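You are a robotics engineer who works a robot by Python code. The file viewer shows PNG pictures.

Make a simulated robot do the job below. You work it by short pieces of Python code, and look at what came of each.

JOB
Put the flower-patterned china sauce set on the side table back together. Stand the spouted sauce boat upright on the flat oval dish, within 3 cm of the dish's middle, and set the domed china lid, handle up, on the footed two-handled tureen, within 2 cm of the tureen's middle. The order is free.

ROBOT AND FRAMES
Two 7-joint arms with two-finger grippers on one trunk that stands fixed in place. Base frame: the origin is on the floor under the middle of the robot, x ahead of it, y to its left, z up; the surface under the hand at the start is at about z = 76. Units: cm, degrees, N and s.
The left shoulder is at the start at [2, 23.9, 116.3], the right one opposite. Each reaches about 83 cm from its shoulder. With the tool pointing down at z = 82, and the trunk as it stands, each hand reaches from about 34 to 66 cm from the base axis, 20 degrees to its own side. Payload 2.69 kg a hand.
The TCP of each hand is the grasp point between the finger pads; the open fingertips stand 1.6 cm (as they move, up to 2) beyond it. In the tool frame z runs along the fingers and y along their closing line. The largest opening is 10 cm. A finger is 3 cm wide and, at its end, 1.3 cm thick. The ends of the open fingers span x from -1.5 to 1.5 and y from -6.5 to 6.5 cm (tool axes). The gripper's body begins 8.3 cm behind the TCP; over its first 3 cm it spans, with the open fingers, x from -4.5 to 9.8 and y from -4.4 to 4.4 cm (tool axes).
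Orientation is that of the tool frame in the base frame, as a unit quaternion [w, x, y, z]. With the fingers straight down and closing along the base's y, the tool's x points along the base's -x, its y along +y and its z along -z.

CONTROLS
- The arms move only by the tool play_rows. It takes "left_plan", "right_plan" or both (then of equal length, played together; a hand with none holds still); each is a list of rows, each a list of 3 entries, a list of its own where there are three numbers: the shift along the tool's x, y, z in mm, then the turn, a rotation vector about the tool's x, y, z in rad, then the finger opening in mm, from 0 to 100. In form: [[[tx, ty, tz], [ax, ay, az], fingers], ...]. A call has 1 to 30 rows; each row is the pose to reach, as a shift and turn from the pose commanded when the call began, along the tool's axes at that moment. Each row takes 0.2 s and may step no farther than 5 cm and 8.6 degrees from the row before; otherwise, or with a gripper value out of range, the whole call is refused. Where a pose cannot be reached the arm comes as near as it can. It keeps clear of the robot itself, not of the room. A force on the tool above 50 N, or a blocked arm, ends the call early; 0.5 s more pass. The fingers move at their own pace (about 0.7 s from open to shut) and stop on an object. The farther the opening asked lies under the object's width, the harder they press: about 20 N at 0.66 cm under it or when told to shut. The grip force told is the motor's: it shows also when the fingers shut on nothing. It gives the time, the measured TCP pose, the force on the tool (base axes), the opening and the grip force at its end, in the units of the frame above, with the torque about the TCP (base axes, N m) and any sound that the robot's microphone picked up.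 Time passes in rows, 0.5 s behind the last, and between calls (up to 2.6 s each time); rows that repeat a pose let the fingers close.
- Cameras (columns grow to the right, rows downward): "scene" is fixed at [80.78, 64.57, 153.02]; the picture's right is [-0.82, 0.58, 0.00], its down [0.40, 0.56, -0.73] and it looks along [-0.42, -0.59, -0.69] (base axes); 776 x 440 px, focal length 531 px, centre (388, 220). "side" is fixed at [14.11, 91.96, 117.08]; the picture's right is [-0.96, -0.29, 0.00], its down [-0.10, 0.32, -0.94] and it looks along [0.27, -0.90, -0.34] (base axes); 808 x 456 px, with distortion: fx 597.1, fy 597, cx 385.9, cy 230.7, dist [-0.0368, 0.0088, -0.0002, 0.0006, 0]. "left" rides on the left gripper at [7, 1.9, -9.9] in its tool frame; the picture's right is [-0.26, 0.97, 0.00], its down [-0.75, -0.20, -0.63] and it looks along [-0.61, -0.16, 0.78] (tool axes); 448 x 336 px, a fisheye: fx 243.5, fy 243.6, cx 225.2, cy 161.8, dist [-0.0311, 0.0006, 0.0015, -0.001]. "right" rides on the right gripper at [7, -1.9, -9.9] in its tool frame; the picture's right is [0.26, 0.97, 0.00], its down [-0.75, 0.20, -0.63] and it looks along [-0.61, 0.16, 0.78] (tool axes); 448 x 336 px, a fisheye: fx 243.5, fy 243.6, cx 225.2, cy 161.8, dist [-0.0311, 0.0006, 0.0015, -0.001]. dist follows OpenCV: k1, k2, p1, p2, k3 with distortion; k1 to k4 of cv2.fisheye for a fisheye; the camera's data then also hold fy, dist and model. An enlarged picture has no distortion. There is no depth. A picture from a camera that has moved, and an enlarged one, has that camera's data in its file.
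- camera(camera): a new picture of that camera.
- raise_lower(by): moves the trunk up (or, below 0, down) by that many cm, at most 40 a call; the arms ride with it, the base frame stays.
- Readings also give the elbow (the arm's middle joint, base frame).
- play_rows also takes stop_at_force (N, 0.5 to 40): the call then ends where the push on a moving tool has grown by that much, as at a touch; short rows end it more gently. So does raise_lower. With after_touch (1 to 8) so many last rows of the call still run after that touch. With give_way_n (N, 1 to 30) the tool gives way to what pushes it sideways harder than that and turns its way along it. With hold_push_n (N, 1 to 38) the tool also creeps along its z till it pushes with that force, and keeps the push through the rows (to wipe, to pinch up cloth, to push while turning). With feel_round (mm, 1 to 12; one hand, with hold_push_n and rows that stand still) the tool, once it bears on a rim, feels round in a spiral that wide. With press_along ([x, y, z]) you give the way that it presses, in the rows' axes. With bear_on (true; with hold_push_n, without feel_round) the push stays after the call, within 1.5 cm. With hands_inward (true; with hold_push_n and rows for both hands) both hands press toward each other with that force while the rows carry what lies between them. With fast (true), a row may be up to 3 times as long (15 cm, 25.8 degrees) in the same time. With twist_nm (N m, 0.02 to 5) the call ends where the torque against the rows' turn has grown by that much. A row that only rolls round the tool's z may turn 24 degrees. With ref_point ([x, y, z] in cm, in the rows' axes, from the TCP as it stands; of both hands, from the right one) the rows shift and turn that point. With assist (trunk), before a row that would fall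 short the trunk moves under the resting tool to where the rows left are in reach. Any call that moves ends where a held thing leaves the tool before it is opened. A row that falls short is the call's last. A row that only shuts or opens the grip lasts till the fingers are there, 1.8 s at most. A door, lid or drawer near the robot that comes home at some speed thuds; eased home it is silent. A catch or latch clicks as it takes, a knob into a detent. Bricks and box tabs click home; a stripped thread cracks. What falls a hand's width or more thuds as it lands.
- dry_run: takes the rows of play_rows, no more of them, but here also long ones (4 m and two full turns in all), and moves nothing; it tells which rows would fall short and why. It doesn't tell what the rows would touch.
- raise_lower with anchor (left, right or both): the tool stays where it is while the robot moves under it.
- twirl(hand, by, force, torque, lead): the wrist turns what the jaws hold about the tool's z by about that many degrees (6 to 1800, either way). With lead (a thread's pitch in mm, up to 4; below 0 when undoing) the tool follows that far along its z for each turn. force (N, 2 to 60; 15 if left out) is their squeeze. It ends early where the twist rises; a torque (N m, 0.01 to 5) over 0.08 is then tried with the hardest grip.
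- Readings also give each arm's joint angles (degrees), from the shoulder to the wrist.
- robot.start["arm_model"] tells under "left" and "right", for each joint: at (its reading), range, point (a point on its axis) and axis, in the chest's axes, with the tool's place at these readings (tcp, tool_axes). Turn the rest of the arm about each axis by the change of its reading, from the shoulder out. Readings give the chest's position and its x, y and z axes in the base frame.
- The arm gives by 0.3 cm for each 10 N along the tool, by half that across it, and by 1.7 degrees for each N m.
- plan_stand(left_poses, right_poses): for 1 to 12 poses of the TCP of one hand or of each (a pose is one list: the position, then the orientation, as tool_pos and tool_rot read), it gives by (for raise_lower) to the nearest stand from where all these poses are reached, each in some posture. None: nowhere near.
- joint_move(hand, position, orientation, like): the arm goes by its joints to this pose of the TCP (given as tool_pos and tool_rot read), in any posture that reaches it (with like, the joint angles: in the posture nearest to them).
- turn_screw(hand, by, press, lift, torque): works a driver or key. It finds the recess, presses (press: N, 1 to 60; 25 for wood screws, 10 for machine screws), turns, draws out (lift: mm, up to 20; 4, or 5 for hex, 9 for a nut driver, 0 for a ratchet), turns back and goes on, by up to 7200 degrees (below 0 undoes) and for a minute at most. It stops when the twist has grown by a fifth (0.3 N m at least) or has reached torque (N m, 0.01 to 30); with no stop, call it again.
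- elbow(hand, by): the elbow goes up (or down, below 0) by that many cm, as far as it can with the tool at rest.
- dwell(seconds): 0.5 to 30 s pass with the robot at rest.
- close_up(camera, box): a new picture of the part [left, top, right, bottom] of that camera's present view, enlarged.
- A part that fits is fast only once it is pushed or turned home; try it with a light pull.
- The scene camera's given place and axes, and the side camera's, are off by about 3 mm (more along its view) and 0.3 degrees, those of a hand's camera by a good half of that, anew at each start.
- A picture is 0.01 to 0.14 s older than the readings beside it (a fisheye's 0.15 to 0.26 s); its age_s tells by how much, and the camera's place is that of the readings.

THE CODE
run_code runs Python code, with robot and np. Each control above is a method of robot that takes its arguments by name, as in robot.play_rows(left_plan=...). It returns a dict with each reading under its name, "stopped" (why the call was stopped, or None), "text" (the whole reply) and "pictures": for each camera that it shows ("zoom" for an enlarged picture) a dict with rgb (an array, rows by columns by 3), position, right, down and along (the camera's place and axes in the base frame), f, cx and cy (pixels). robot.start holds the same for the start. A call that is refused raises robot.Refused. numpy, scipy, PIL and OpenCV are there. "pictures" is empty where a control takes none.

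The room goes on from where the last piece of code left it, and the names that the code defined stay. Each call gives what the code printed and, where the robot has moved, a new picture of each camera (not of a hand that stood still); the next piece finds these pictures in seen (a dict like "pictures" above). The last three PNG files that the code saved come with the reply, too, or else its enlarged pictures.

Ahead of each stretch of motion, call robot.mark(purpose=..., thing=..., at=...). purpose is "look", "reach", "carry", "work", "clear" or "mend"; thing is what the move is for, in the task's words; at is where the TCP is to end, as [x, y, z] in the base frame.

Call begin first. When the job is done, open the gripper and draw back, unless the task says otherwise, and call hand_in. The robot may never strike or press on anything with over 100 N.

Request:
begin()

```text
The code runs in /workdir/runs/start0.
clock: 0.0
left_tool_pos: [45.15, 27.83, 106.7]
left_tool_rot: [-0.001, 0.0, 1.0, 0.0]
left_contact_force: [0.8, 0.8, 0.2]
left_torque: [0.01, 0.01, 0.01]
left_opening: 10.0
left_gripper_force: 0.2
left_joint angles: [155.3, 3.4, -4.3, 104.1, -1.5, -50.1, -4.4]
left_elbow: [17.86, 26.16, 144.34]
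right_tool_pos: [40.96, -13.23, 109.53]
right_tool_rot: [-0.001, 0.001, 1.0, -0.001]
right_contact_force: [0.3, 0.2, 0.0]
right_torque: [0.0, -0.02, 0.0]
right_opening: 9.98
right_gripper_force: 0.0
right_joint angles: [163.1, -5.4, 15.1, 108.9, 0.4, -52.5, 15.8]
right_elbow: [13.99, -20.09, 146.06]
trunk travel left (down, up): [-39.0, 30.0]
chest position: [1.98, 0.0, 116.25]
chest axes: [[0.9999, -0.0002, -0.0173], [0.0002, 1.0, 0.0], [0.0173, 0.0, 0.9999]]
at 0 s; pictures: scene, right, left, side
```

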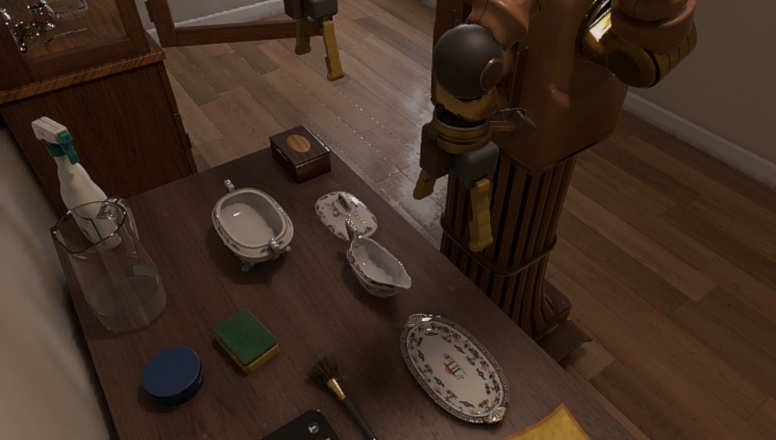

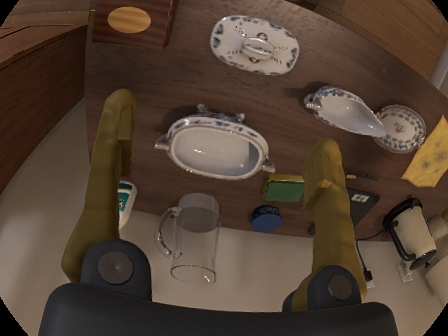

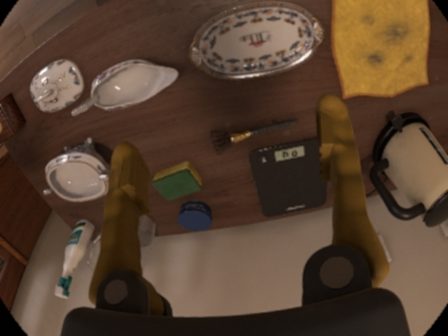

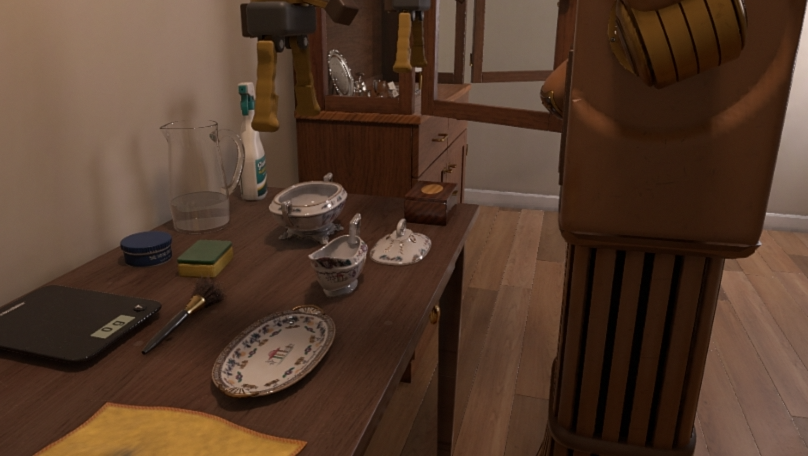

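```python
import json
print(robot.start.keys())
for k,p in robot.start['pictures'].items():
    print(k, {a:(b if a!='rgb' else b.shape) for a,b in p.items()})
print(robot.start['arm_model'])
from PIL import Image
Z={}
def cu(name,cam,box):
    r=robot.close_up(camera=cam,box=box)
    p=r['pictures']['zoom']; Z[name]=p
    Image.fromarray(p['rgb']).save(name+'.png')
    print(name,{a:(b if a!='rgb' else b.shape) for a,b in p.items()})
    return p
cu('sc_boat','scene',[300,180,430,310]);cu('sc_tur','scene',[195,165,315,285]);cu('sc_dish','scene',[385,300,525,440])
```

```text
dict_keys(['stopped', 'text', 'clock', 'left_tool_pos', 'left_tool_rot', 'left_contact_force', 'left_torque', 'left_opening', 'left_gripper_force', 'left_joint angles', 'left_elbow', 'right_tool_pos', 'right_tool_rot', 'right_contact_force', 'right_torque', 'right_opening', 'right_gripper_force', 'right_joint angles', 'right_elbow', 'trunk travel left (down, up)', 'chest position', 'chest axes', 'pictures', 'arm_model'])
scene {'position': array([ 80.78,  64.57, 153.02]), 'right': array([-0.8176,  0.5758,  0.    ]), 'down': array([ 0.396 ,  0.5623, -0.7259]), 'along': array([-0.418 , -0.5935, -0.6877]), 'f': 531.4, 'cx': 388.0, 'cy': 220.0, 'age_s': 0.031, 'rgb': (440, 776, 3)}
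right {'position': array([ 34.06, -15.1 , 119.27]), 'right': array([-2.568e-01,  9.665e-01, -9.000e-04]), 'down': array([0.7501, 0.1999, 0.6304]), 'along': array([ 0.6095,  0.1612, -0.7763]), 'f': 243.5, 'cx': 225.2, 'cy': 161.8, 'fy': 243.6, 'dist': array([-0.0311,  0.0006,  0.0015, -0.001 ]), 'model': 'fisheye', 'age_s': 0.164, 'rgb': (336, 448, 3)}
left {'position': array([ 38.32,  29.78, 116.6 ]), 'right': array([2.580e-01, 9.662e-01, 4.000e-04]), 'down': array([ 0.7508, -0.2007,  0.6293]), 'along': array([ 0.608 , -0.1621, -0.7771]), 'f': 243.5, 'cx': 225.2, 'cy': 161.8, 'fy': 243.6, 'dist': array([-0.0311,  0.0006,  0.0015, -0.001 ]), 'model': 'fisheye', 'age_s': 0.174, 'rgb': (336, 448, 3)}
side {'position': array([ 14.11,  91.96, 117.08]), 'right': array([-0.9577, -0.2879,  0.    ]), 'down': array([-0.097 ,  0.3228, -0.9415]), 'along': array([ 0.271 , -0.9016, -0.337 ]), 'f': 597.1, 'cx': 385.9, 'cy': 230.7, 'fy': 597.0, 'dist': array([-0.0368,  0.0088, -0.0002,  0.0006,  0.    ]), 'model': 'radial', 'age_s': 0.029, 'rgb': (456, 808, 3)}
{'left': {'at': [155.33, 3.36, -4.31, 104.14, -1.46, -50.1, -4.41], 'range': [[-66.0, 170.0], [-23.0, 147.0], [-147.0, 147.0], [2.0, 144.0], [-164.0, 164.0], [-115.0, 115.0], [-172.0, 172.0]], 'point': [[-0.01, 16.98, 0.04], [-0.01, 23.88, 0.04], [3.87, 24.45, 8.89], [15.62, 25.99, 28.32], [24.91, 26.77, 24.79], [40.81, 27.95, 12.33], [41.0, 27.95, 6.83]], 'axis': [[0.0, -1.0, 0.0], [-0.9158, 0.0, 0.4017], [-0.401, -0.0586, -0.9142], [-0.0923, 0.9955, -0.0233], [-0.7858, -0.0584, 0.6157], [0.0767, -0.9971, 0.0033], [-0.0333, 0.0007, 0.9994]], 'slides': [False, False, False, False, False, False, False], 'tcp': [41.5, 27.94, -8.16], 'tool_axes': [[-0.9994, 0.0002, -0.0333], [0.0003, 1.0, -0.0007], [0.0333, -0.0007, -0.9994]]}, 'right':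 {'at': [163.07, -5.39, 15.08, 108.9, 0.4, -52.49, 15.79], 'range': [[-66.0, 170.0], [-23.0, 147.0], [-147.0, 147.0], [2.0, 144.0], [-164.0, 164.0], [-115.0, 115.0], [-172.0, 172.0]], 'point': [[-0.01, -16.98, 0.04], [-0.01, -23.88, 0.04], [2.64, -22.98, 9.3], [11.53, -20.09, 30.05], [20.64, -17.54, 26.9], [36.5, -13.19, 15.1], [36.68, -13.2, 9.6]], 'axis': [[0.0, -1.0, 0.0], [0.9615, 0.0, -0.2746], [0.2734, 0.0939, 0.9573], [-0.2751, 0.9613, -0.0157], [0.7834, 0.2146, -0.5833], [0.2712, -0.9625, 0.01], [0.0334, -0.001, -0.9994]], 'slides': [False, False, False, False, False, False, False], 'tcp': [37.18, -13.21, -5.39], 'tool_axes': [[-0.9994, 0.0008, -0.0334], [0.0008, 1.0, -0.001], [0.0334, -0.001, -0.9994]]}}
sc_boat {'position': array([ 80.78,  64.57, 153.02]), 'right': array([-0.8176,  0.5758,  0.    ]), 'down': array([ 0.396 ,  0.5623, -0.7259]), 'along': array([-0.418 , -0.5935, -0.6877]), 'f': 1798.6, 'cx': 465.8, 'cy': 135.4, 'age_s': 0.031, 'rgb': (440, 776, 3)}
sc_tur {'position': array([ 80.78,  64.57, 153.02]), 'right': array([-0.8176,  0.5758,  0.    ]), 'down': array([ 0.396 ,  0.5623, -0.7259]), 'along': array([-0.418 , -0.5935, -0.6877]), 'f': 1948.4, 'cx': 875.7, 'cy': 201.7, 'age_s': 0.031, 'rgb': (440, 776, 3)}
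sc_dish {'position': array([ 80.78,  64.57, 153.02]), 'right': array([-0.8176,  0.5758,  0.    ]), 'down': array([ 0.396 ,  0.5623, -0.7259]), 'along': array([-0.418 , -0.5935, -0.6877]), 'f': 1670.1, 'cx': 177.4, 'cy': -251.4, 'age_s': 0.031, 'rgb': (440, 776, 3)}
at 0 s; pictures: sc_boat.png, sc_tur.png, sc_dish.png
```

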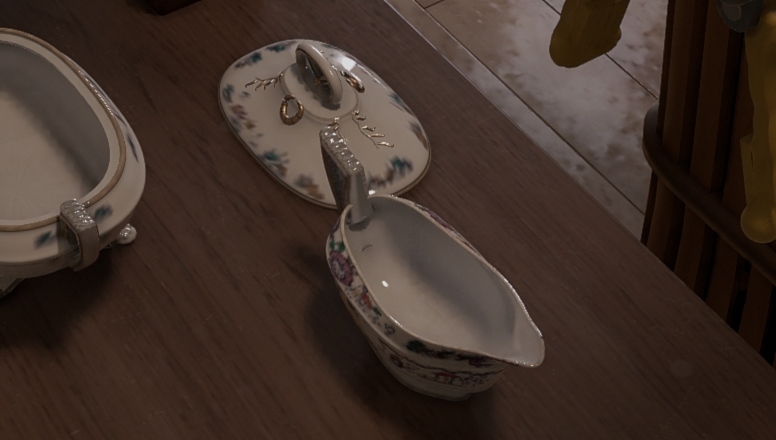

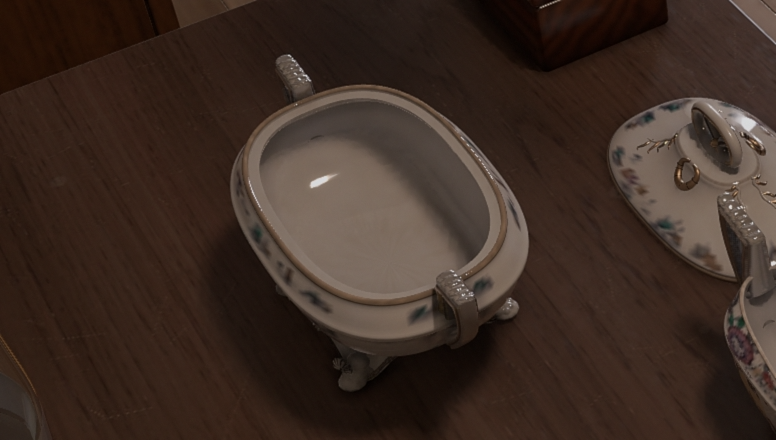

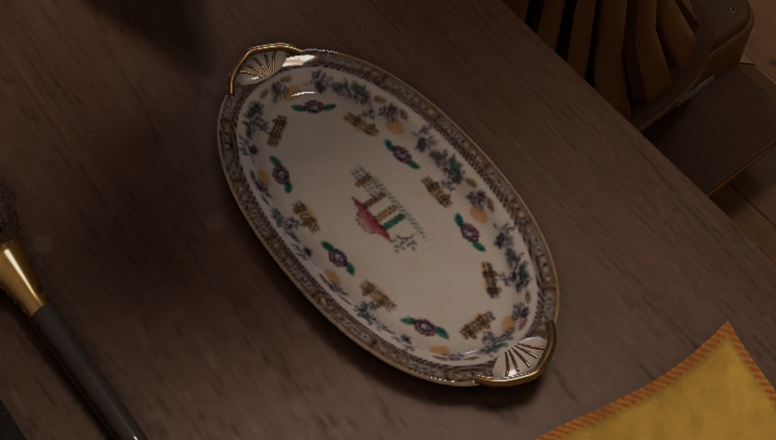

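```python
cu('sd_boat','side',[290,205,440,300]);cu('sd_tur','side',[260,165,360,250]);cu('sd_dish','side',[200,295,345,405])
```

```text
sd_boat {'position': array([ 14.11,  91.96, 117.08]), 'right': array([-0.9577, -0.2879,  0.    ]), 'down': array([-0.097 ,  0.3228, -0.9415]), 'along': array([ 0.271 , -0.9016, -0.337 ]), 'f': 2855.7, 'cx': 504.2, 'cy': 123.0, 'age_s': 0.029, 'rgb': (455, 808, 3)}
sd_tur {'position': array([ 14.11,  91.96, 117.08]), 'right': array([-0.9577, -0.2879,  0.    ]), 'down': array([-0.097 ,  0.3228, -0.9415]), 'along': array([ 0.271 , -0.9016, -0.337 ]), 'f': 3190.4, 'cx': 810.2, 'cy': 351.7, 'age_s': 0.029, 'rgb': (455, 808, 3)}
sd_dish {'position': array([ 14.11,  91.96, 117.08]), 'right': array([-0.9577, -0.2879,  0.    ]), 'down': array([-0.097 ,  0.3228, -0.9415]), 'along': array([ 0.271 , -0.9016, -0.337 ]), 'f': 2444.6, 'cx': 871.1, 'cy': -263.7, 'age_s': 0.029, 'rgb': (455, 808, 3)}
at 0 s; pictures: sd_boat.png, sd_tur.png, sd_dish.png
```

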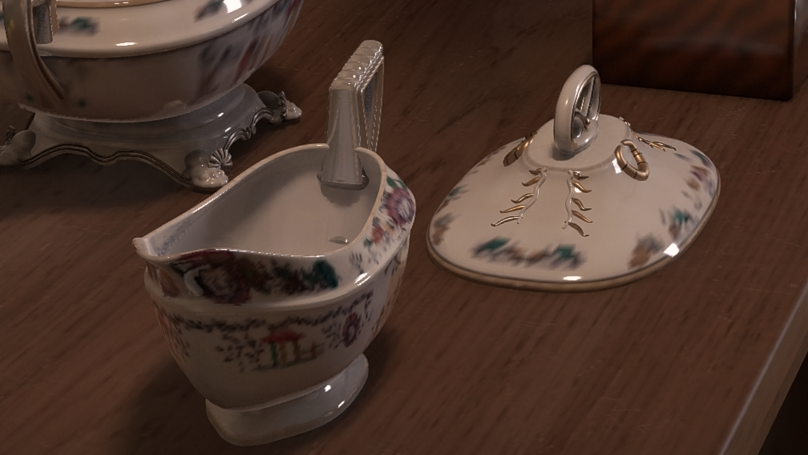

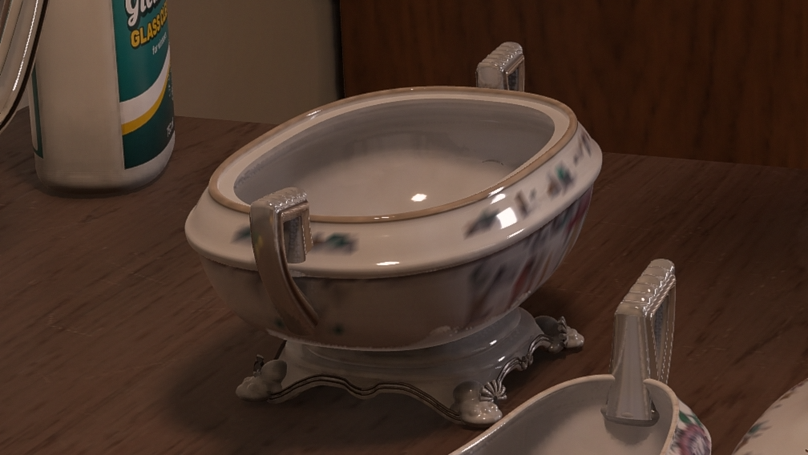

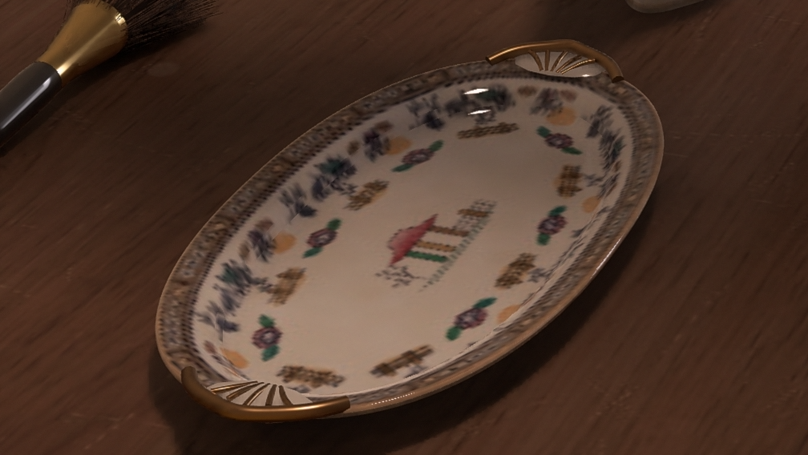

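```python
cu('r_lid','right',[200,5,310,85]);cu('r_tur','right',[145,95,285,190]);cu('l_boat','left',[60,45,190,125])
```

```text
r_lid {'position': array([ 34.06, -15.1 , 119.27]), 'right': array([-2.568e-01,  9.665e-01, -9.000e-04]), 'down': array([0.7501, 0.1999, 0.6304]), 'along': array([ 0.6095,  0.1612, -0.7763]), 'f': 797.4, 'cx': 98.4, 'cy': 677.9, 'age_s': 0.164, 'rgb': (448, 448, 3)}
r_tur {'position': array([ 34.06, -15.1 , 119.27]), 'right': array([-2.568e-01,  9.665e-01, -9.000e-04]), 'down': array([0.7501, 0.1999, 0.6304]), 'along': array([ 0.6095,  0.1612, -0.7763]), 'f': 731.8, 'cx': 258.4, 'cy': 287.0, 'age_s': 0.164, 'rgb': (448, 448, 3)}
l_boat {'position': array([ 38.32,  29.78, 116.6 ]), 'right': array([2.580e-01, 9.662e-01, 4.000e-04]), 'down': array([ 0.7508, -0.2007,  0.6293]), 'along': array([ 0.608 , -0.1621, -0.7771]), 'f': 573.5, 'cx': 532.2, 'cy': 456.0, 'age_s': 0.174, 'rgb': (448, 448, 3)}
at 0 s; pictures: r_lid.png, r_tur.png, l_boat.png
```

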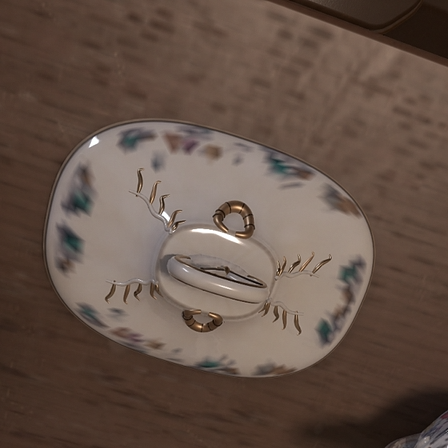

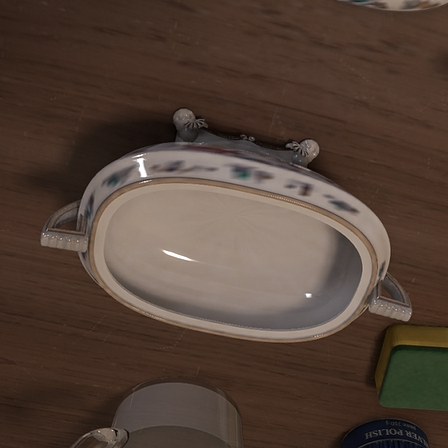

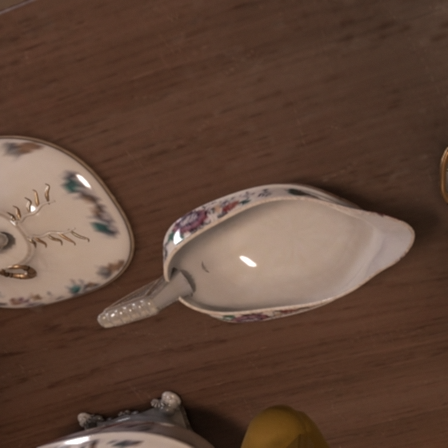

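```python
cu('r_boat','right',[298,70,392,150]);cu('l_dish','left',[185,0,330,90]);cu('sd_lid','side',[365,212,437,270])
def ray(p,u,v):
    d=p['along']+p['right']*(u-p['cx'])/p['f']+p['down']*(v-p['cy'])/p.get('fy',p['f'])
    return np.array(p['position'],float),d/np.linalg.norm(d)
def tri(*obs):
    A=np.zeros((3,3));b=np.zeros(3);R=[]
    for n,u,v in obs:
        o,d=ray(Z[n],u,v);M=np.eye(3)-np.outer(d,d);A+=M;b+=M@o;R.append((o,M))
    x=np.linalg.solve(A,b)
    return x.round(2),[round(float(np.linalg.norm(M@(x-o))),2) for o,M in R]
def onz(n,u,v,z):
    o,d=ray(Z[n],u,v);return (o+d*(z-o[2])/d[2]).round(2)
def proj(n,P):
    p=Z[n] if isinstance(n,str) else n
    q=np.atleast_2d(P)-p['position'];w=q@p['along']
    return np.c_[p['cx']+p['f']*(q@p['right'])/w,p['cy']+p['f']*(q@p['down'])/w]
print('boat spout tip',tri(('sc_boat',541,362),('sd_boat',135,243),('l_boat',414,234)))
print('boat handle back top',tri(('sc_boat',328,130),('sd_boat',373,42),('l_boat',100,320)))
print('boat handle front top',tri(('sc_boat',355,169),('sd_boat',343,85),('l_boat',153,307)))
print('lid top',tri(('sc_boat',314,48),('sd_boat',582,68),('r_lid',214,287)))
print('tureen h near outer',tri(('sc_tur',463,298),('sd_tur',262,203),('r_tur',410,314)))
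print('tureen h near inner',tri(('sc_tur',446,275),('sd_tur',296,191),('r_tur',372,305)))
print('tureen h far outer',tri(('sc_tur',283,58),('sd_tur',513,44),('r_tur',42,240)))
print('tureen h far inner',tri(('sc_tur',299,82),('sd_tur',487,64),('r_tur',84,245)))
print('dish handle far',tri(('sc_dish',249,49),('sd_dish',573,43)))
print('dish handle near',tri(('sc_dish',539,376),('sd_dish',223,409)))
print('dish roof tip',tri(('sc_dish',351,198),('sd_dish',438,214)))
```

```text
r_boat {'position': array([ 34.06, -15.1 , 119.27]), 'right': array([-2.568e-01,  9.665e-01, -9.000e-04]), 'down': array([0.7501, 0.1999, 0.6304]), 'along': array([ 0.6095,  0.1612, -0.7763]), 'f': 762.5, 'cx': -236.3, 'cy': 431.1, 'age_s': 0.164, 'rgb': (448, 448, 3)}
l_dish {'position': array([ 38.32,  29.78, 116.6 ]), 'right': array([2.580e-01, 9.662e-01, 4.000e-04]), 'down': array([ 0.7508, -0.2007,  0.6293]), 'along': array([ 0.608 , -0.1621, -0.7771]), 'f': 582.5, 'cx': 116.7, 'cy': 568.4, 'age_s': 0.174, 'rgb': (448, 448, 3)}
sd_lid {'position': array([ 14.11,  91.96, 117.08]), 'right': array([-0.9577, -0.2879,  0.    ]), 'down': array([-0.097 ,  0.3228, -0.9415]), 'along': array([ 0.271 , -0.9016, -0.337 ]), 'f': 4686.2, 'cx': 285.3, 'cy': 146.5, 'age_s': 0.029, 'rgb': (455, 808, 3)}
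boat spout tip (array([46.27, 21.51, 85.96]), [0.19, 0.18, 0.23])
boat handle back top (array([45.98,  2.07, 86.04]), [0.05, 0.06, 0.11])
boat handle front top (array([46.15,  4.98, 85.42]), [0.08, 0.14, 0.2])
lid top (array([40.98, -8.08, 82.26]), [0.15, 0.09, 0.1])
tureen h near outer (array([59.98,  1.16, 86.26]), [0.04, 0.24, 0.26])
tureen h near inner (array([59.93, -1.14, 85.99]), [0.12, 0.21, 0.16])
tureen h far outer (array([ 59.91, -20.61,  86.38]), [0.03, 0.16, 0.15])
tureen h far inner (array([ 59.98, -18.38,  86.14]), [0.06, 0.25, 0.25])
dish handle far (array([45.97, 21.94, 78.47]), [0.03, 0.03])
dish handle near (array([46.21, 44.59, 78.69]), [0.05, 0.05])
dish roof tip (array([46.56, 31.56, 77.01]), [0.12, 0.12])
at 0 s; pictures: r_boat.png, l_dish.png, sd_lid.png
```

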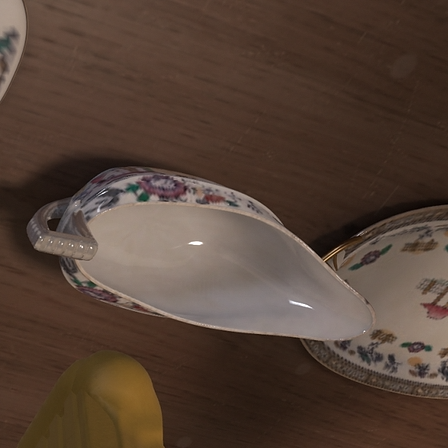

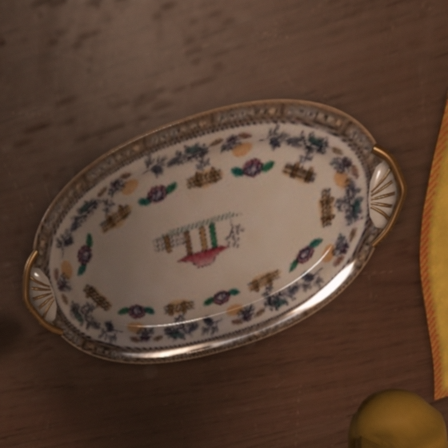

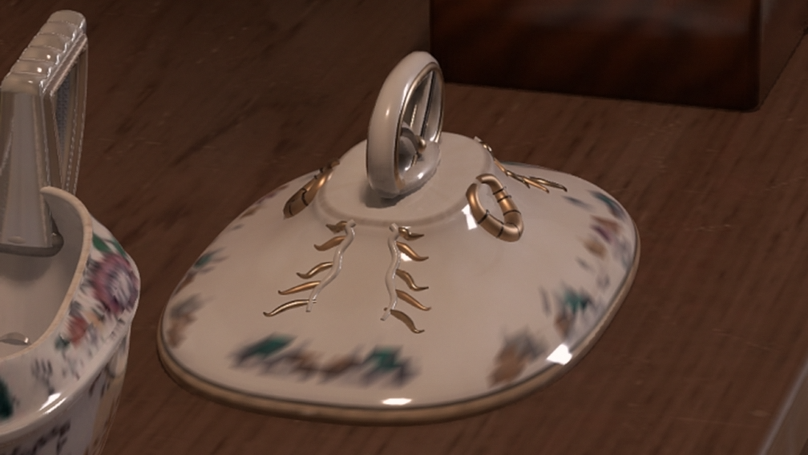

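```python
cu('sd_boat2','side',[300,208,376,302]);cu('sc_boat2','scene',[335,212,420,304]);cu('sc_lid','scene',[308,182,385,248])
```

```text
sd_boat2 {'position': array([ 14.11,  91.96, 117.08]), 'right': array([-0.9577, -0.2879,  0.    ]), 'down': array([-0.097 ,  0.3228, -0.9415]), 'along': array([ 0.271 , -0.9016, -0.337 ]), 'f': 2887.1, 'cx': 636.0, 'cy': 109.8, 'age_s': 0.029, 'rgb': (455, 808, 3)}
sc_boat2 {'position': array([ 80.78,  64.57, 153.02]), 'right': array([-0.8176,  0.5758,  0.    ]), 'down': array([ 0.396 ,  0.5623, -0.7259]), 'along': array([-0.418 , -0.5935, -0.6877]), 'f': 2541.4, 'cx': 438.2, 'cy': 38.3, 'age_s': 0.031, 'rgb': (440, 776, 3)}
sc_lid {'position': array([ 80.78,  64.57, 153.02]), 'right': array([-0.8176,  0.5758,  0.    ]), 'down': array([ 0.396 ,  0.5623, -0.7259]), 'along': array([-0.418 , -0.5935, -0.6877]), 'f': 3542.6, 'cx': 664.7, 'cy': 253.3, 'age_s': 0.031, 'rgb': (440, 776, 3)}
at 0 s; pictures: sd_boat2.png, sc_boat2.png, sc_lid.png
```

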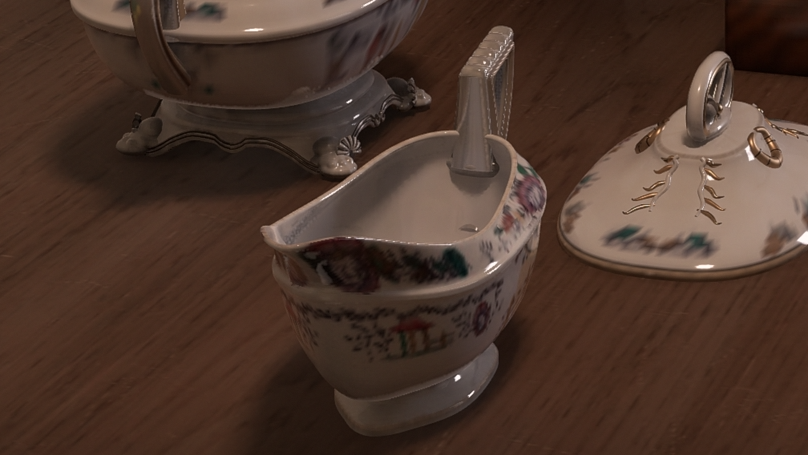

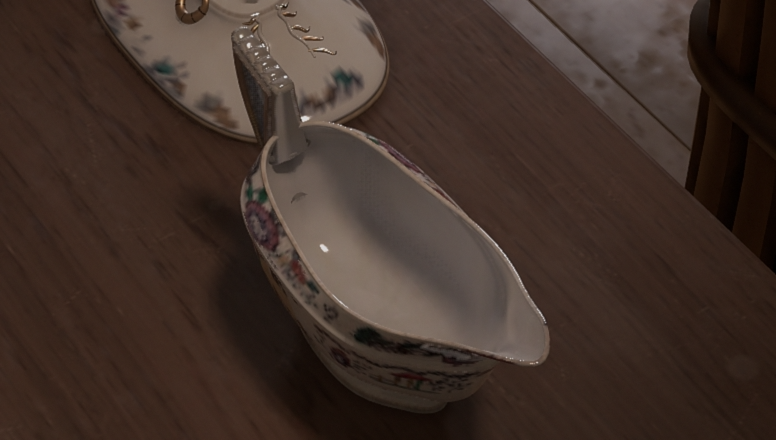

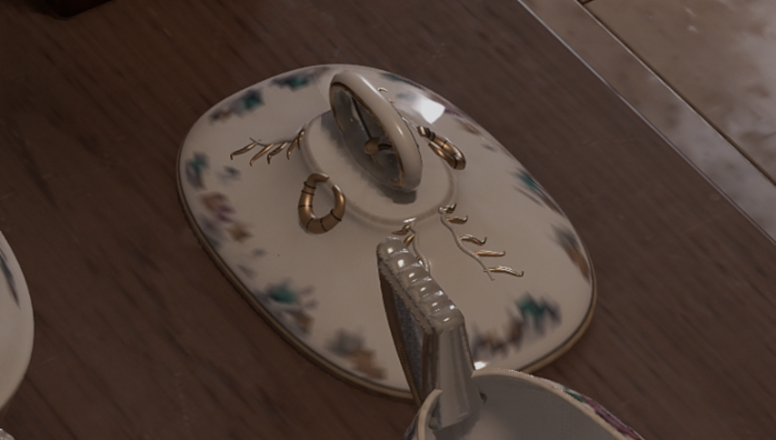

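```python
from scipy.optimize import least_squares
def raw_onz(n,u,v,z):
    o,d=ray(Z[n],u,v);return o+d*(z-o[2])/d[2]
def fit(obs,p0,fix={}):
    idx=[i for i in range(7) if i not in fix]
    def full(q):
        p=np.array(p0,float);p[idx]=q
        for i,v in fix.items():p[i]=v
        return p
    def res(q):
        cx,cy,z,a,b,th,n=full(q);out=[]
        for nm,pts in obs.items():
            for u,v in pts:
                P=raw_onz(nm,u,v,z);dx,dy=P[0]-cx,P[1]-cy
                X=dx*np.cos(th)+dy*np.sin(th);Y=-dx*np.sin(th)+dy*np.cos(th)
                r=(abs(X/a)**n+abs(Y/b)**n)**(1/n)
                out.append((1-1/r)*np.hypot(X,Y))
        return out
    s=least_squares(res,np.array(p0,float)[idx]);p=full(s.x)
    print(dict(zip('cx cy z a b th n'.split(),p.round(3))),'deg',np.degrees(p[5]).round(1),'rms',np.sqrt(np.mean(s.fun**2)).round(3));return p
lid=fit({'r_lid':[(43,245),(51,190),(75,148),(110,125),(160,119),(220,130),(290,155),(340,185),(368,222),(373,260),(360,310),(330,353),(290,374),(240,377),(170,364),(110,340),(65,305)],
 'sd_lid':[(157,345),(175,378),(240,405),(330,420),(420,421),(500,405),(570,365),(620,305),(641,245),(628,205),(585,178)],
 'sc_lid':[(177,170),(190,225),(230,285),(290,343),(350,382),(400,398),(540,367),(585,330),(597,290),(585,245),(195,120)]},[41,-8,76.3,5.2,7,0,2.6])
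tur=fit({'r_tur':[(88,245),(95,208),(115,187),(160,178),(220,182),(290,196),(345,218),(374,248),(378,275),(366,308),(335,333),(290,342),(220,337),(160,322),(115,300),(94,272)],
 'sd_tur':[(209,188),(225,160),(280,125),(350,98),(420,87),(500,89),(555,100),(577,122),(563,152),(520,182),(460,207),(390,221),(330,222),(225,207)],
 'sc_tur':[(243,165),(251,135),(280,108),(330,89),(370,85),(410,96),(455,130),(490,172),(507,215),(497,255),(425,297),(385,304),(340,297),(295,268),(260,222)]},[60,-9.7,85,5.2,7,0,2.6])
turin=fit({'sd_tur':[(234,187),(250,165),(300,132),(360,108),(430,98),(500,100),(545,110),(555,128)],
 'sc_tur':[(259,168),(268,140),(300,114),(345,100),(385,101),(420,119),(455,152),(482,190),(490,225)],'r_tur':[(104,245),(110,275),(140,301),(200,319),(260,328),(310,327),(345,307),(362,275)]},[60,-9.7,85,4.5,6.3,0,2.6])
dish=fit({'sc_dish':[(218,130),(228,185),(270,255),(330,320),(390,366),(450,386),(560,295),(545,235),(500,165),(440,105),(380,66),(325,50)],
 'sd_dish':[(155,325),(180,255),(240,185),(320,122),(400,80),(460,63),(650,103),(663,145),(648,205),(600,275),(530,340),(450,385),(380,410)],
 'l_dish':[(45,213),(90,165),(160,127),(230,104),(290,98),(345,112),(355,285),(300,325),(230,352),(160,364),(100,359)]},[46,33.3,78,6.5,11,0,2.2])
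foot=fit({'sd_boat2':[(335,403),(345,424),(362,435),(400,433),(440,419),(475,397),(496,374),(498,355)],
'sc_boat2':[(375,403),(400,410),(425,413),(442,409)]},[46.1,12,76.3,2.2,4,0,2.6],fix={0:46.12,2:76.2,5:0,6:2.8})
print('tureen feet',tri(('sc_tur',508,312),('sd_tur',484,415),('r_tur',310,149)))
```

```text
{'cx': np.float64(41.004), 'cy': np.float64(-7.687), 'z': np.float64(76.658), 'a': np.float64(5.087), 'b': np.float64(8.198), 'th': np.float64(-0.011), 'n': np.float64(2.608)} deg -0.6 rms 0.157
{'cx': np.float64(59.929), 'cy': np.float64(-9.684), 'z': np.float64(85.207), 'a': np.float64(5.609), 'b': np.float64(8.674), 'th': np.float64(0.003), 'n': np.float64(2.51)} deg 0.1 rms 0.179
{'cx': np.float64(59.885), 'cy': np.float64(-9.729), 'z': np.float64(85.132), 'a': np.float64(4.613), 'b': np.float64(7.511), 'th': np.float64(0.021), 'n': np.float64(2.661)} deg 1.2 rms 0.164
{'cx': np.float64(46.154), 'cy': np.float64(33.187), 'z': np.float64(78.06), 'a': np.float64(6.41), 'b': np.float64(10.651), 'th': np.float64(-0.0), 'n': np.float64(2.194)} deg -0.0 rms 0.194
{'cx': np.float64(46.12), 'cy': np.float64(10.279), 'z': np.float64(76.2), 'a': np.float64(2.007), 'b': np.float64(4.401), 'th': np.float64(0.0), 'n': np.float64(2.8)} deg 0.0 rms 0.256
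tureen feet (array([55.51, -5.87, 76.71]), [0.19, 0.19, 0.13])
at 0 s; pictures: none, as the robot has not moved
```

```python
from scipy.spatial.transform import Rotation as Rot
import copy
Z0=copy.deepcopy(Z)
camof=lambda n:n.split('_')[0]
CAMS=['sc','sd','l','r']
curves={'lid':({'r_lid':[(43,245),(51,190),(75,148),(110,125),(160,119),(220,130),(290,155),(340,185),(368,222),(373,260),(360,310),(330,353),(290,374),(240,377),(170,364),(110,340),(65,305)],
 'sd_lid':[(157,345),(175,374),(240,401),(330,416),(420,417),(500,401),(570,362),(620,303),(641,245),(628,205),(585,180)],
 'sc_lid':[(177,170),(190,225),(230,285),(290,343),(350,382),(400,398),(540,367),(585,330),(597,290),(585,245),(195,120)]},lid),
'tur':({'r_tur':[(88,245),(95,208),(115,187),(160,178),(220,182),(290,196),(345,218),(374,248),(378,275),(366,308),(335,333),(290,342),(220,337),(160,322),(115,300),(94,272)],
 'sd_tur':[(209,188),(225,160),(280,125),(350,98),(420,87),(500,89),(555,100),(577,122),(563,152),(520,182),(460,207),(390,221),(330,222),(225,207)],
 'sc_tur':[(243,165),(251,135),(280,108),(330,89),(370,85),(410,96),(455,130),(490,172),(507,215),(497,255),(425,297),(385,304),(340,297),(295,268),(260,222)]},tur),
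'dish':({'sc_dish':[(218,130),(228,185),(270,255),(330,320),(390,366),(450,386),(560,295),(545,235),(500,165),(440,105),(380,66),(325,50)],
 'sd_dish':[(155,325),(180,255),(240,185),(320,122),(400,80),(460,63),(650,103),(663,145),(648,205),(600,275),(530,340),(450,385),(380,410)],
 'l_dish':[(45,213),(90,165),(160,127),(230,104),(290,98),(345,112),(355,285),(300,325),(230,352),(160,364),(100,359)]},dish)}
pts={'spout':[('sc_boat',541,362),('sd_boat',135,243),('l_boat',414,234),('r_boat',374,322)],
'bh':[('sc_boat',328,130),('sd_boat',373,42),('l_boat',100,320),('r_boat',36,243)],
'bf':[('sc_boat',355,169),('sd_boat',343,85),('l_boat',153,307),('r_boat',92,254)],
't1':[('sc_tur',463,298),('sd_tur',262,203),('r_tur',410,314)],
't2':[('sc_tur',446,275),('sd_tur',296,191),('r_tur',372,305)],
't3':[('sc_tur',283,58),('sd_tur',513,44),('r_tur',42,240)],
't4':[('sc_tur',299,82),('sd_tur',487,64),('r_tur',84,245)],
'd1':[('sc_dish',249,49),('sd_dish',573,43),('l_dish',26,299)],
'd2':[('sc_dish',539,376),('sd_dish',223,409),('l_dish',403,193)],
'roof':[('sc_dish',351,198),('sd_dish',438,214),('l_dish',177,261)],
'f1':[('sc_dish',424,327),('sd_dish',265,338),('l_dish',305,255)],
'f2':[('sc_dish',470,231),('sd_dish',471,318),('l_dish',253,166)],
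'f3':[('sc_dish',402,154),('sd_dish',552,225),('l_dish',157,193)],
'leaf':[('sc_lid',523,275),('sd_lid',424,331),('r_lid',331,255)],
'lidtop':[('sc_boat',314,48),('sd_boat',582,68),('r_lid',214,287)]}
del pts['f1']
def setc(c):
    for n in Z0:
        i=CAMS.index(camof(n));d=c[6*i:6*i+6];R=Rot.from_rotvec(np.radians(d[3:])).as_matrix()
        Z[n]['position']=Z0[n]['position']+d[:3]
        for k in('right','down','along'):Z[n][k]=R@Z0[n][k]
def res(q):
    setc(q[:24]);out=[];k=24
    for nm,(obs,_) in curves.items():
        cx,cy,z,a,b,th,n=q[k:k+7];k+=7
        for im,pp in obs.items():
            for u,v in pp:
                P=raw_onz(im,u,v,z);dx,dy=P[0]-cx,P[1]-cy
                X=dx*np.cos(th)+dy*np.sin(th);Y=-dx*np.sin(th)+dy*np.cos(th)
                r=(abs(X/a)**n+abs(Y/b)**n)**(1/n);out.append((1-1/r)*np.hypot(X,Y)/(0.25 if im[:2]=='sd' else 0.15))
    for nm,obs in pts.items():
        x=q[k:k+3];k+=3
        for im,u,v in obs:
            o,d=ray(Z[im],u,v);e=(x-o)-d*((x-o)@d);out+=list(e/0.08)
    for i in range(4):
        s=0.3 if i<2 else 0.17;out+=list(q[6*i:6*i+6]/s)
    return out
q0=np.r_[np.zeros(24),np.concatenate([c[1] for c in curves.values()]),np.concatenate([tri(*o)[0] for o in pts.values()])]
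s=least_squares(res,q0);q=s.x;setc(q[:24]);CC=q[:24].copy()
print(q[:24].reshape(4,6).round(2),np.sqrt(np.mean(s.fun**2)))
print(q[24:45].reshape(3,7).round(3))
for nm,o in pts.items():print(nm,tri(*o))
```

```text
[[ 0.14 -0.21 -0.25  0.12 -0.02  0.08]
 [-0.12 -0.03 -0.25  0.13 -0.12  0.1 ]
 [-0.08  0.06 -0.08  0.06  0.12  0.13]
 [ 0.07  0.01  0.24  0.25  0.   -0.21]] 0.6532247813578821
[[ 4.1242e+01 -7.5080e+00  7.6346e+01  5.1800e+00  8.1690e+00 -8.0000e-03
   2.5480e+00]
 [ 6.0274e+01 -9.6090e+00  8.4812e+01  5.6400e+00  8.7040e+00  0.0000e+00
   2.5010e+00]
 [ 4.6244e+01  3.3204e+01  7.7684e+01  6.4210e+00  1.0521e+01 -3.0000e-03
   2.2600e+00]]
spout (array([46.31, 21.27, 85.26]), [0.12, 0.4, 0.06, 0.31])
bh (array([46.19,  1.76, 85.49]), [0.11, 0.02, 0.08, 0.17])
bf (array([46.3 ,  4.86, 84.98]), [0.04, 0.13, 0.05, 0.09])
t1 (array([60.26,  1.33, 86.06]), [0.1, 0.02, 0.09])
t2 (array([60.22, -0.98, 85.77]), [0.06, 0.04, 0.07])
t3 (array([ 60.23, -20.64,  86.  ]), [0.05, 0.03, 0.03])
t4 (array([ 60.29, -18.38,  85.78]), [0.06, 0.11, 0.1])
d1 (array([46.15, 21.9 , 78.05]), [0.09, 0.04, 0.09])
d2 (array([46.34, 44.37, 78.12]), [0.1, 0.1, 0.12])
roof (array([46.74, 31.46, 76.57]), [0.09, 0.1, 0.02])
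f2 (array([43.09, 36.52, 76.67]), [0.04, 0.01, 0.04])
f3 (array([42.95, 31.04, 76.63]), [0.03, 0.02, 0.01])
leaf (array([39.37, -2.16, 77.38]), [0.06, 0.05, 0.04])
lidtop (array([41.21, -7.94, 81.92]), [0.09, 0.08, 0.05])
at 0 s; pictures: none, as the robot has not moved
```

```python
np.set_printoptions(suppress=True)
def onx(n,u,v,x):
    o,d=ray(Z[n],u,v);return (o+d*(x-o[0])/d[0]).round(2)
def pd(P,poly):
    poly=np.array(poly,float);a=poly[:-1];b=poly[1:];t=np.clip(((P-a)*(b-a)).sum(1)/((b-a)**2).sum(1),0,1);return np.linalg.norm(a+t[:,None]*(b-a)-P,axis=1).min()
def match(n1,ps,n2,poly,zs=np.arange(78,87,.02),mirror=None):
    for u,v in ps:
        Ps=np.array([raw_onz(n1,u,v,z) for z in zs]);Q=Ps.copy()
        if mirror:Q[:,0]=2*mirror-Q[:,0]
        e=[pd(x,poly) for x in proj(n2,Q)];i=np.argmin(e);print((u,v),Ps[i].round(2),round(e[i],1))
print('rim -x side')
near=[(265,238),(285,249),(310,243),(340,237),(380,240),(420,245),(455,244),(480,232),(497,210),(508,180),(515,160),(508,144),(492,136)]
match('sc_boat2',[(330,123),(360,133),(400,162),(440,195),(470,220),(500,252),(525,292)],'sd_boat2',near)
print('rim +x side')
far=[(265,228),(300,211),(335,187),(365,163),(400,143),(430,132),(455,131)]
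match('sc_boat2',[(264,165),(272,205),(295,252),(320,288),(350,314),(400,335),(460,347)],'sd_boat2',far)
print('l_boat silhouettes')
for z in (80.5,81.5,82.5):
    print(z,[tuple(onz('l_boat',u,v,z)[:2]) for u,v in [(166,237),(190,212),(230,194),(270,184),(305,184),(340,197)]])
    print(z,[tuple(onz('l_boat',u,v,z)[:2]) for u,v in [(215,318),(235,323),(270,320),(300,313)]])
    print(z,'r',[tuple(onz('r_boat',u,v,z)[:2]) for u,v in [(80,190),(110,169),(140,168),(180,175),(220,186),(260,204),(80,292),(120,308),(160,317)]])
print('shoulder ridge')
for z in (80.5,81.5,82.5):
    print(z,[tuple(onz('sd_boat2',u,v,z)[:2]) for u,v in [(273,270),(290,290),(340,301),(400,299),(450,291),(490,274),(525,240),(547,200)]])
foot=fit({'sd_boat2':[(335,403),(345,424),(362,435),(400,433),(440,419),(475,397),(496,374),(498,355)],
'sc_boat2':[(375,403),(400,410),(425,413),(442,409)]},[46.1,12,76.3,2.2,4,0,2.6],fix={0:46.25,2:76.0,5:0,6:2.8})
print([tuple(onz('sd_boat2',u,v,76)[:2]) for u,v in [(335,403),(345,424),(362,435),(400,433),(440,419),(475,397),(496,374),(498,355)]])
print('lid loop',[onx('sc_lid',u,v,41.24) for u,v in [(335,80),(350,72),(380,95),(405,130),(415,165),(408,188),(372,147)]])
fit({'sd_lid':[(315,196),(335,220),(390,229),(440,220),(478,195),(495,165),(480,142),(450,133)],'sc_lid':[(303,140),(308,168),(345,208),(385,224),(425,218),(452,195),(450,165)],'r_lid':[(157,270),(165,235),(190,224),(235,232),(270,250),(275,280),(260,312),(235,320),(180,305)]},[41.2,-7.5,79,2,3,0,2.5])
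```

```text
rim -x side
(330, 123) [44.7   5.62 82.72] 1.2
(360, 133) [44.15  6.89 82.92] 0.0
(400, 162) [43.62  8.82 82.64] 0.2
(440, 195) [43.26 10.96 82.46] 0.2
(470, 220) [43.12 12.7  82.54] 0.2
(500, 252) [43.31 14.86 82.86] 0.2
(525, 292) [44.29 17.68 83.96] 0.2
rim +x side
(264, 165) [47.97  6.03 82.7 ] 0.2
(272, 205) [48.76  7.82 82.54] 0.3
(295, 252) [49.21 10.11 82.3 ] 0.2
(320, 288) [49.42 12.12 82.32] 0.2
(350, 314) [49.36 14.01 82.64] 0.2
(400, 335) [48.79 16.37 83.4 ] 0.3
(460, 347) [47.82 18.65 84.34] 0.3
l_boat silhouettes
80.5 [(np.float64(43.76), np.float64(5.06)), (np.float64(42.85), np.float64(7.4)), (np.float64(42.57), np.float64(10.3)), (np.float64(42.69), np.float64(12.87)), (np.float64(43.21), np.float64(14.84)), (np.float64(44.39), np.float64(16.49))]
80.5 [(np.float64(49.25), np.float64(4.8)), (np.float64(49.92), np.float64(5.9)), (np.float64(50.33), np.float64(8.31)), (np.float64(50.39), np.float64(10.53))]
80.5 r [(np.float64(44.85), np.float64(5.03)), (np.float64(43.45), np.float64(5.97)), (np.float64(43.02), np.float64(7.44)), (np.float64(42.82), np.float64(9.65)), (np.float64(42.8), np.float64(12.03)), (np.float64(43.12), np.float64(14.7)), (np.float64(50.27), np.float64(8.08)), (np.float64(50.63), np.float64(10.88)), (np.float64(50.57), np.float64(13.49))]
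81.5 [(np.float64(43.61), np.float64(5.74)), (np.float64(42.73), np.float64(8.02)), (np.float64(42.45), np.float64(10.84)), (np.float64(42.56), np.float64(13.34)), (np.float64(43.07), np.float64(15.26)), (np.float64(44.21), np.float64(16.86))]
81.5 [(np.float64(48.94), np.float64(5.49)), (np.float64(49.59), np.float64(6.56)), (np.float64(49.99), np.float64(8.91)), (np.float64(50.06), np.float64(11.06))]
81.5 r [(np.float64(44.57), np.float64(4.51)), (np.float64(43.22), np.float64(5.43)), (np.float64(42.79), np.float64(6.86)), (np.float64(42.6), np.float64(9.02)), (np.float64(42.58), np.float64(11.33)), (np.float64(42.89), np.float64(13.93)), (np.float64(49.86), np.float64(7.49)), (np.float64(50.2), np.float64(10.21)), (np.float64(50.15), np.float64(12.75))]
82.5 [(np.float64(43.45), np.float64(6.43)), (np.float64(42.6), np.float64(8.64)), (np.float64(42.33), np.float64(11.39)), (np.float64(42.44), np.float64(13.81)), (np.float64(42.93), np.float64(15.68)), (np.float64(44.04), np.float64(17.23))]
82.5 [(np.float64(48.64), np.float64(6.19)), (np.float64(49.27), np.float64(7.23)), (np.float64(49.66), np.float64(9.51)), (np.float64(49.72), np.float64(11.6))]
82.5 r [(np.float64(44.3), np.float64(4.0)), (np.float64(42.98), np.float64(4.89)), (np.float64(42.56), np.float64(6.28)), (np.float64(42.37), np.float64(8.38)), (np.float64(42.36), np.float64(10.64)), (np.float64(42.66), np.float64(13.17)), (np.float64(49.44), np.float64(6.89)), (np.float64(49.78), np.float64(9.54)), (np.float64(49.73), np.float64(12.02))]
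shoulder ridge
80.5 [(np.float64(50.13), np.float64(13.21)), (np.float64(48.96), np.float64(14.55)), (np.float64(47.11), np.float64(14.91)), (np.float64(45.36), np.float64(14.23)), (np.float64(44.07), np.float64(13.19)), (np.float64(43.31), np.float64(11.53)), (np.float64(43.16), np.float64(8.5)), (np.float64(43.6), np.float64(4.89))]
81.5 [(np.float64(49.14), np.float64(15.37)), (np.float64(48.0), np.float64(16.68)), (np.float64(46.2), np.float64(17.03)), (np.float64(44.49), np.float64(16.37)), (np.float64(43.24), np.float64(15.36)), (np.float64(42.5), np.float64(13.75)), (np.float64(42.36), np.float64(10.8)), (np.float64(42.79), np.float64(7.28))]
82.5 [(np.float64(48.14), np.float64(17.54)), (np.float64(47.04), np.float64(18.81)), (np.float64(45.28), np.float64(19.15)), (np.float64(43.63), np.float64(18.51)), (np.float64(42.41), np.float64(17.52)), (np.float64(41.7), np.float64(15.96)), (np.float64(41.56), np.float64(13.1)), (np.float64(41.97), np.float64(9.68))]
{'cx': np.float64(46.25), 'cy': np.float64(10.251), 'z': np.float64(76.0), 'a': np.float64(2.11), 'b': np.float64(4.661), 'th': np.float64(0.0), 'n': np.float64(2.8)} deg 0.0 rms 0.169
[(np.float64(48.2), np.float64(13.13)), (np.float64(47.29), np.float64(14.48)), (np.float64(46.47), np.float64(15.07)), (np.float64(45.36), np.float64(14.59)), (np.float64(44.5), np.float64(13.27)), (np.float64(43.97), np.float64(11.41)), (np.float64(43.9), np.float64(9.54)), (np.float64(44.34), np.float64(8.09))]
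lid loop [array([41.24, -9.88, 80.72]), array([41.24, -8.86, 81.76]), array([41.24, -7.08, 82.09]), array([41.24, -5.69, 81.68]), array([41.24, -5.22, 80.61]), array([41.24, -5.74, 79.27]), array([41.24, -7.83, 79.43])]
{'cx': np.float64(41.214), 'cy': np.float64(-7.507), 'z': np.float64(78.931), 'a': np.float64(1.924), 'b': np.float64(3.104), 'th': np.float64(-0.028), 'n': np.float64(2.209)} deg -1.6 rms 0.145
at 0 s; pictures: none, as the robot has not moved
```

```python
def Rq(q):return Rot.from_quat([q[1],q[2],q[3],q[0]])
def qof(R):
    x,y,z,w=R.as_quat();return [w,x,y,z]
DOWN=Rq([0,0,1,0])
def yaw(a):return Rot.from_euler('z',a,degrees=True)*DOWN
CMD={h:(np.array(robot.start[h+'_tool_pos'],float),Rq(robot.start[h+'_tool_rot'])) for h in('left','right')}
def rows(h,poses):
    p0,R0=CMD[h]
    return [[[float(x) for x in R0.inv().apply(np.array(p)-p0)*10],[float(x) for x in (R0.inv()*R).as_rotvec()],float(g)] for p,R,g in poses]
def ease(n):
    t=np.arange(1,n+1)/n;return 0.5-0.5*np.cos(np.pi*t)
def bez(P,s):
    P=[np.array(p,float) for p in P]
    while len(P)>1:P=[a*(1-s)+b*s for a,b in zip(P[:-1],P[1:])]
    return P[0]
def path(h,ctrl,R1,g,n,g0=None):
    p0,R0=CMD[h];rv=(R0.inv()*R1).as_rotvec();g0=g if g0 is None else g0
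    return [(bez([p0]+list(ctrl),s),R0*Rot.from_rotvec(rv*s),g0+(g-g0)*s) for s in ease(n)]
def play(plans,**kw):
    r=robot.play_rows(**{h+'_plan':rows(h,ps) for h,ps in plans.items()},**kw)
    for h,ps in plans.items():
        CMD[h]=(np.array(ps[-1][0],float),ps[-1][1]) if not r['stopped'] else (np.array(r[h+'_tool_pos'],float),Rq(r[h+'_tool_rot']))
    print(r['text']);return r
for a in (-90,90):
    print(a,yaw(a).apply([1,0,0]).round(2))
    print(robot.dry_run(left_plan=rows('left',path('left',[[46.27,10.9,101],[46.27,10.9,90]],yaw(a),100,18)+[([46.27,10.9,80.9],yaw(a),100),([46.27,22,88],yaw(a),100),([46.27,33,81.5],yaw(a),100),([46.27,33,100],yaw(a),100)]))['text'])
    print(robot.dry_run(right_plan=rows('right',path('right',[[41.2,-7.5,101],[41.2,-7.5,90]],yaw(a),100,18)+[([41.2,-7.5,81],yaw(a),100),([45,-8,95],yaw(a),100),([60.3,-9.6,95],yaw(a),100),([60.3,-9.6,89],yaw(a),100),([52,-12,104],yaw(a),100)]))['text'])
```

```text
-90 [-0.  1.  0.]
every row is in reach
every row is in reach
90 [-0. -1.  0.]
every row is in reach
every row is in reach
at 0 s; pictures: scene, side
```

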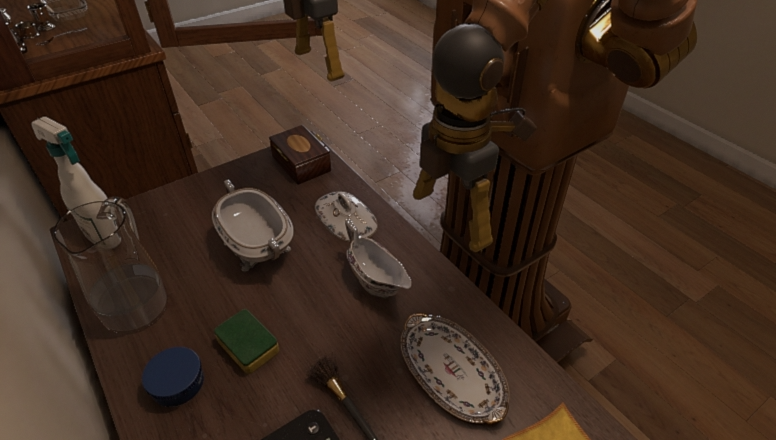

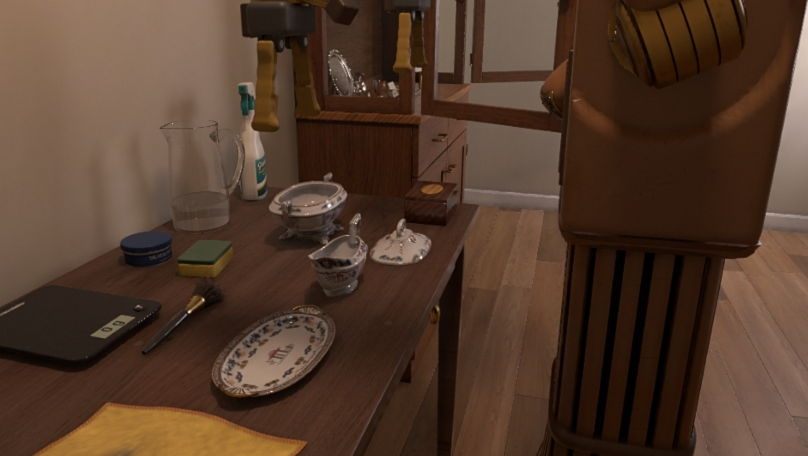

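```python
RL=yaw(-90)
robot.mark(purpose='reach',thing='sauce boat',at=[46.27,10.9,81.0])
r=play({'left':path('left',[[46.27,10.9,101],[46.27,10.9,88]],RL,100,18)})
```

```text
clock: 4.8
left_tool_pos: [46.2, 10.94, 88.01]
left_tool_rot: [0.001, 0.706, 0.708, -0.002]
left_contact_force: [-0.3, 0.2, 0.3]
left_torque: [-0.01, -0.01, 0.01]
left_opening: 10.0
left_gripper_force: 0.0
left_joint angles: [126.5, -2.9, 20.0, 99.0, -28.7, -31.0, -50.4]
left_elbow: [29.36, 21.15, 132.98]
right_tool_pos: [40.94, -13.25, 109.4]
right_tool_rot: [-0.001, 0.001, 1.0, -0.001]
right_contact_force: [0.9, 0.0, 0.7]
right_torque: [0.0, -0.02, -0.01]
right_opening: 9.98
right_gripper_force: 0.2
right_joint angles: [163.0, -5.4, 15.0, 109.1, 0.4, -52.4, 15.7]
right_elbow: [13.99, -20.09, 146.06]
left joints allow a turn about the tool's z of: [140.0, -90.0]
trunk travel left (down, up): [-39.0, 30.0]
chest position: [1.98, 0.0, 116.26]
chest axes: [[0.9999, -0.0002, -0.0172], [0.0002, 1.0, 0.0], [0.0172, 0.0, 0.9999]]
at 5 s; pictures: scene, left, side
```

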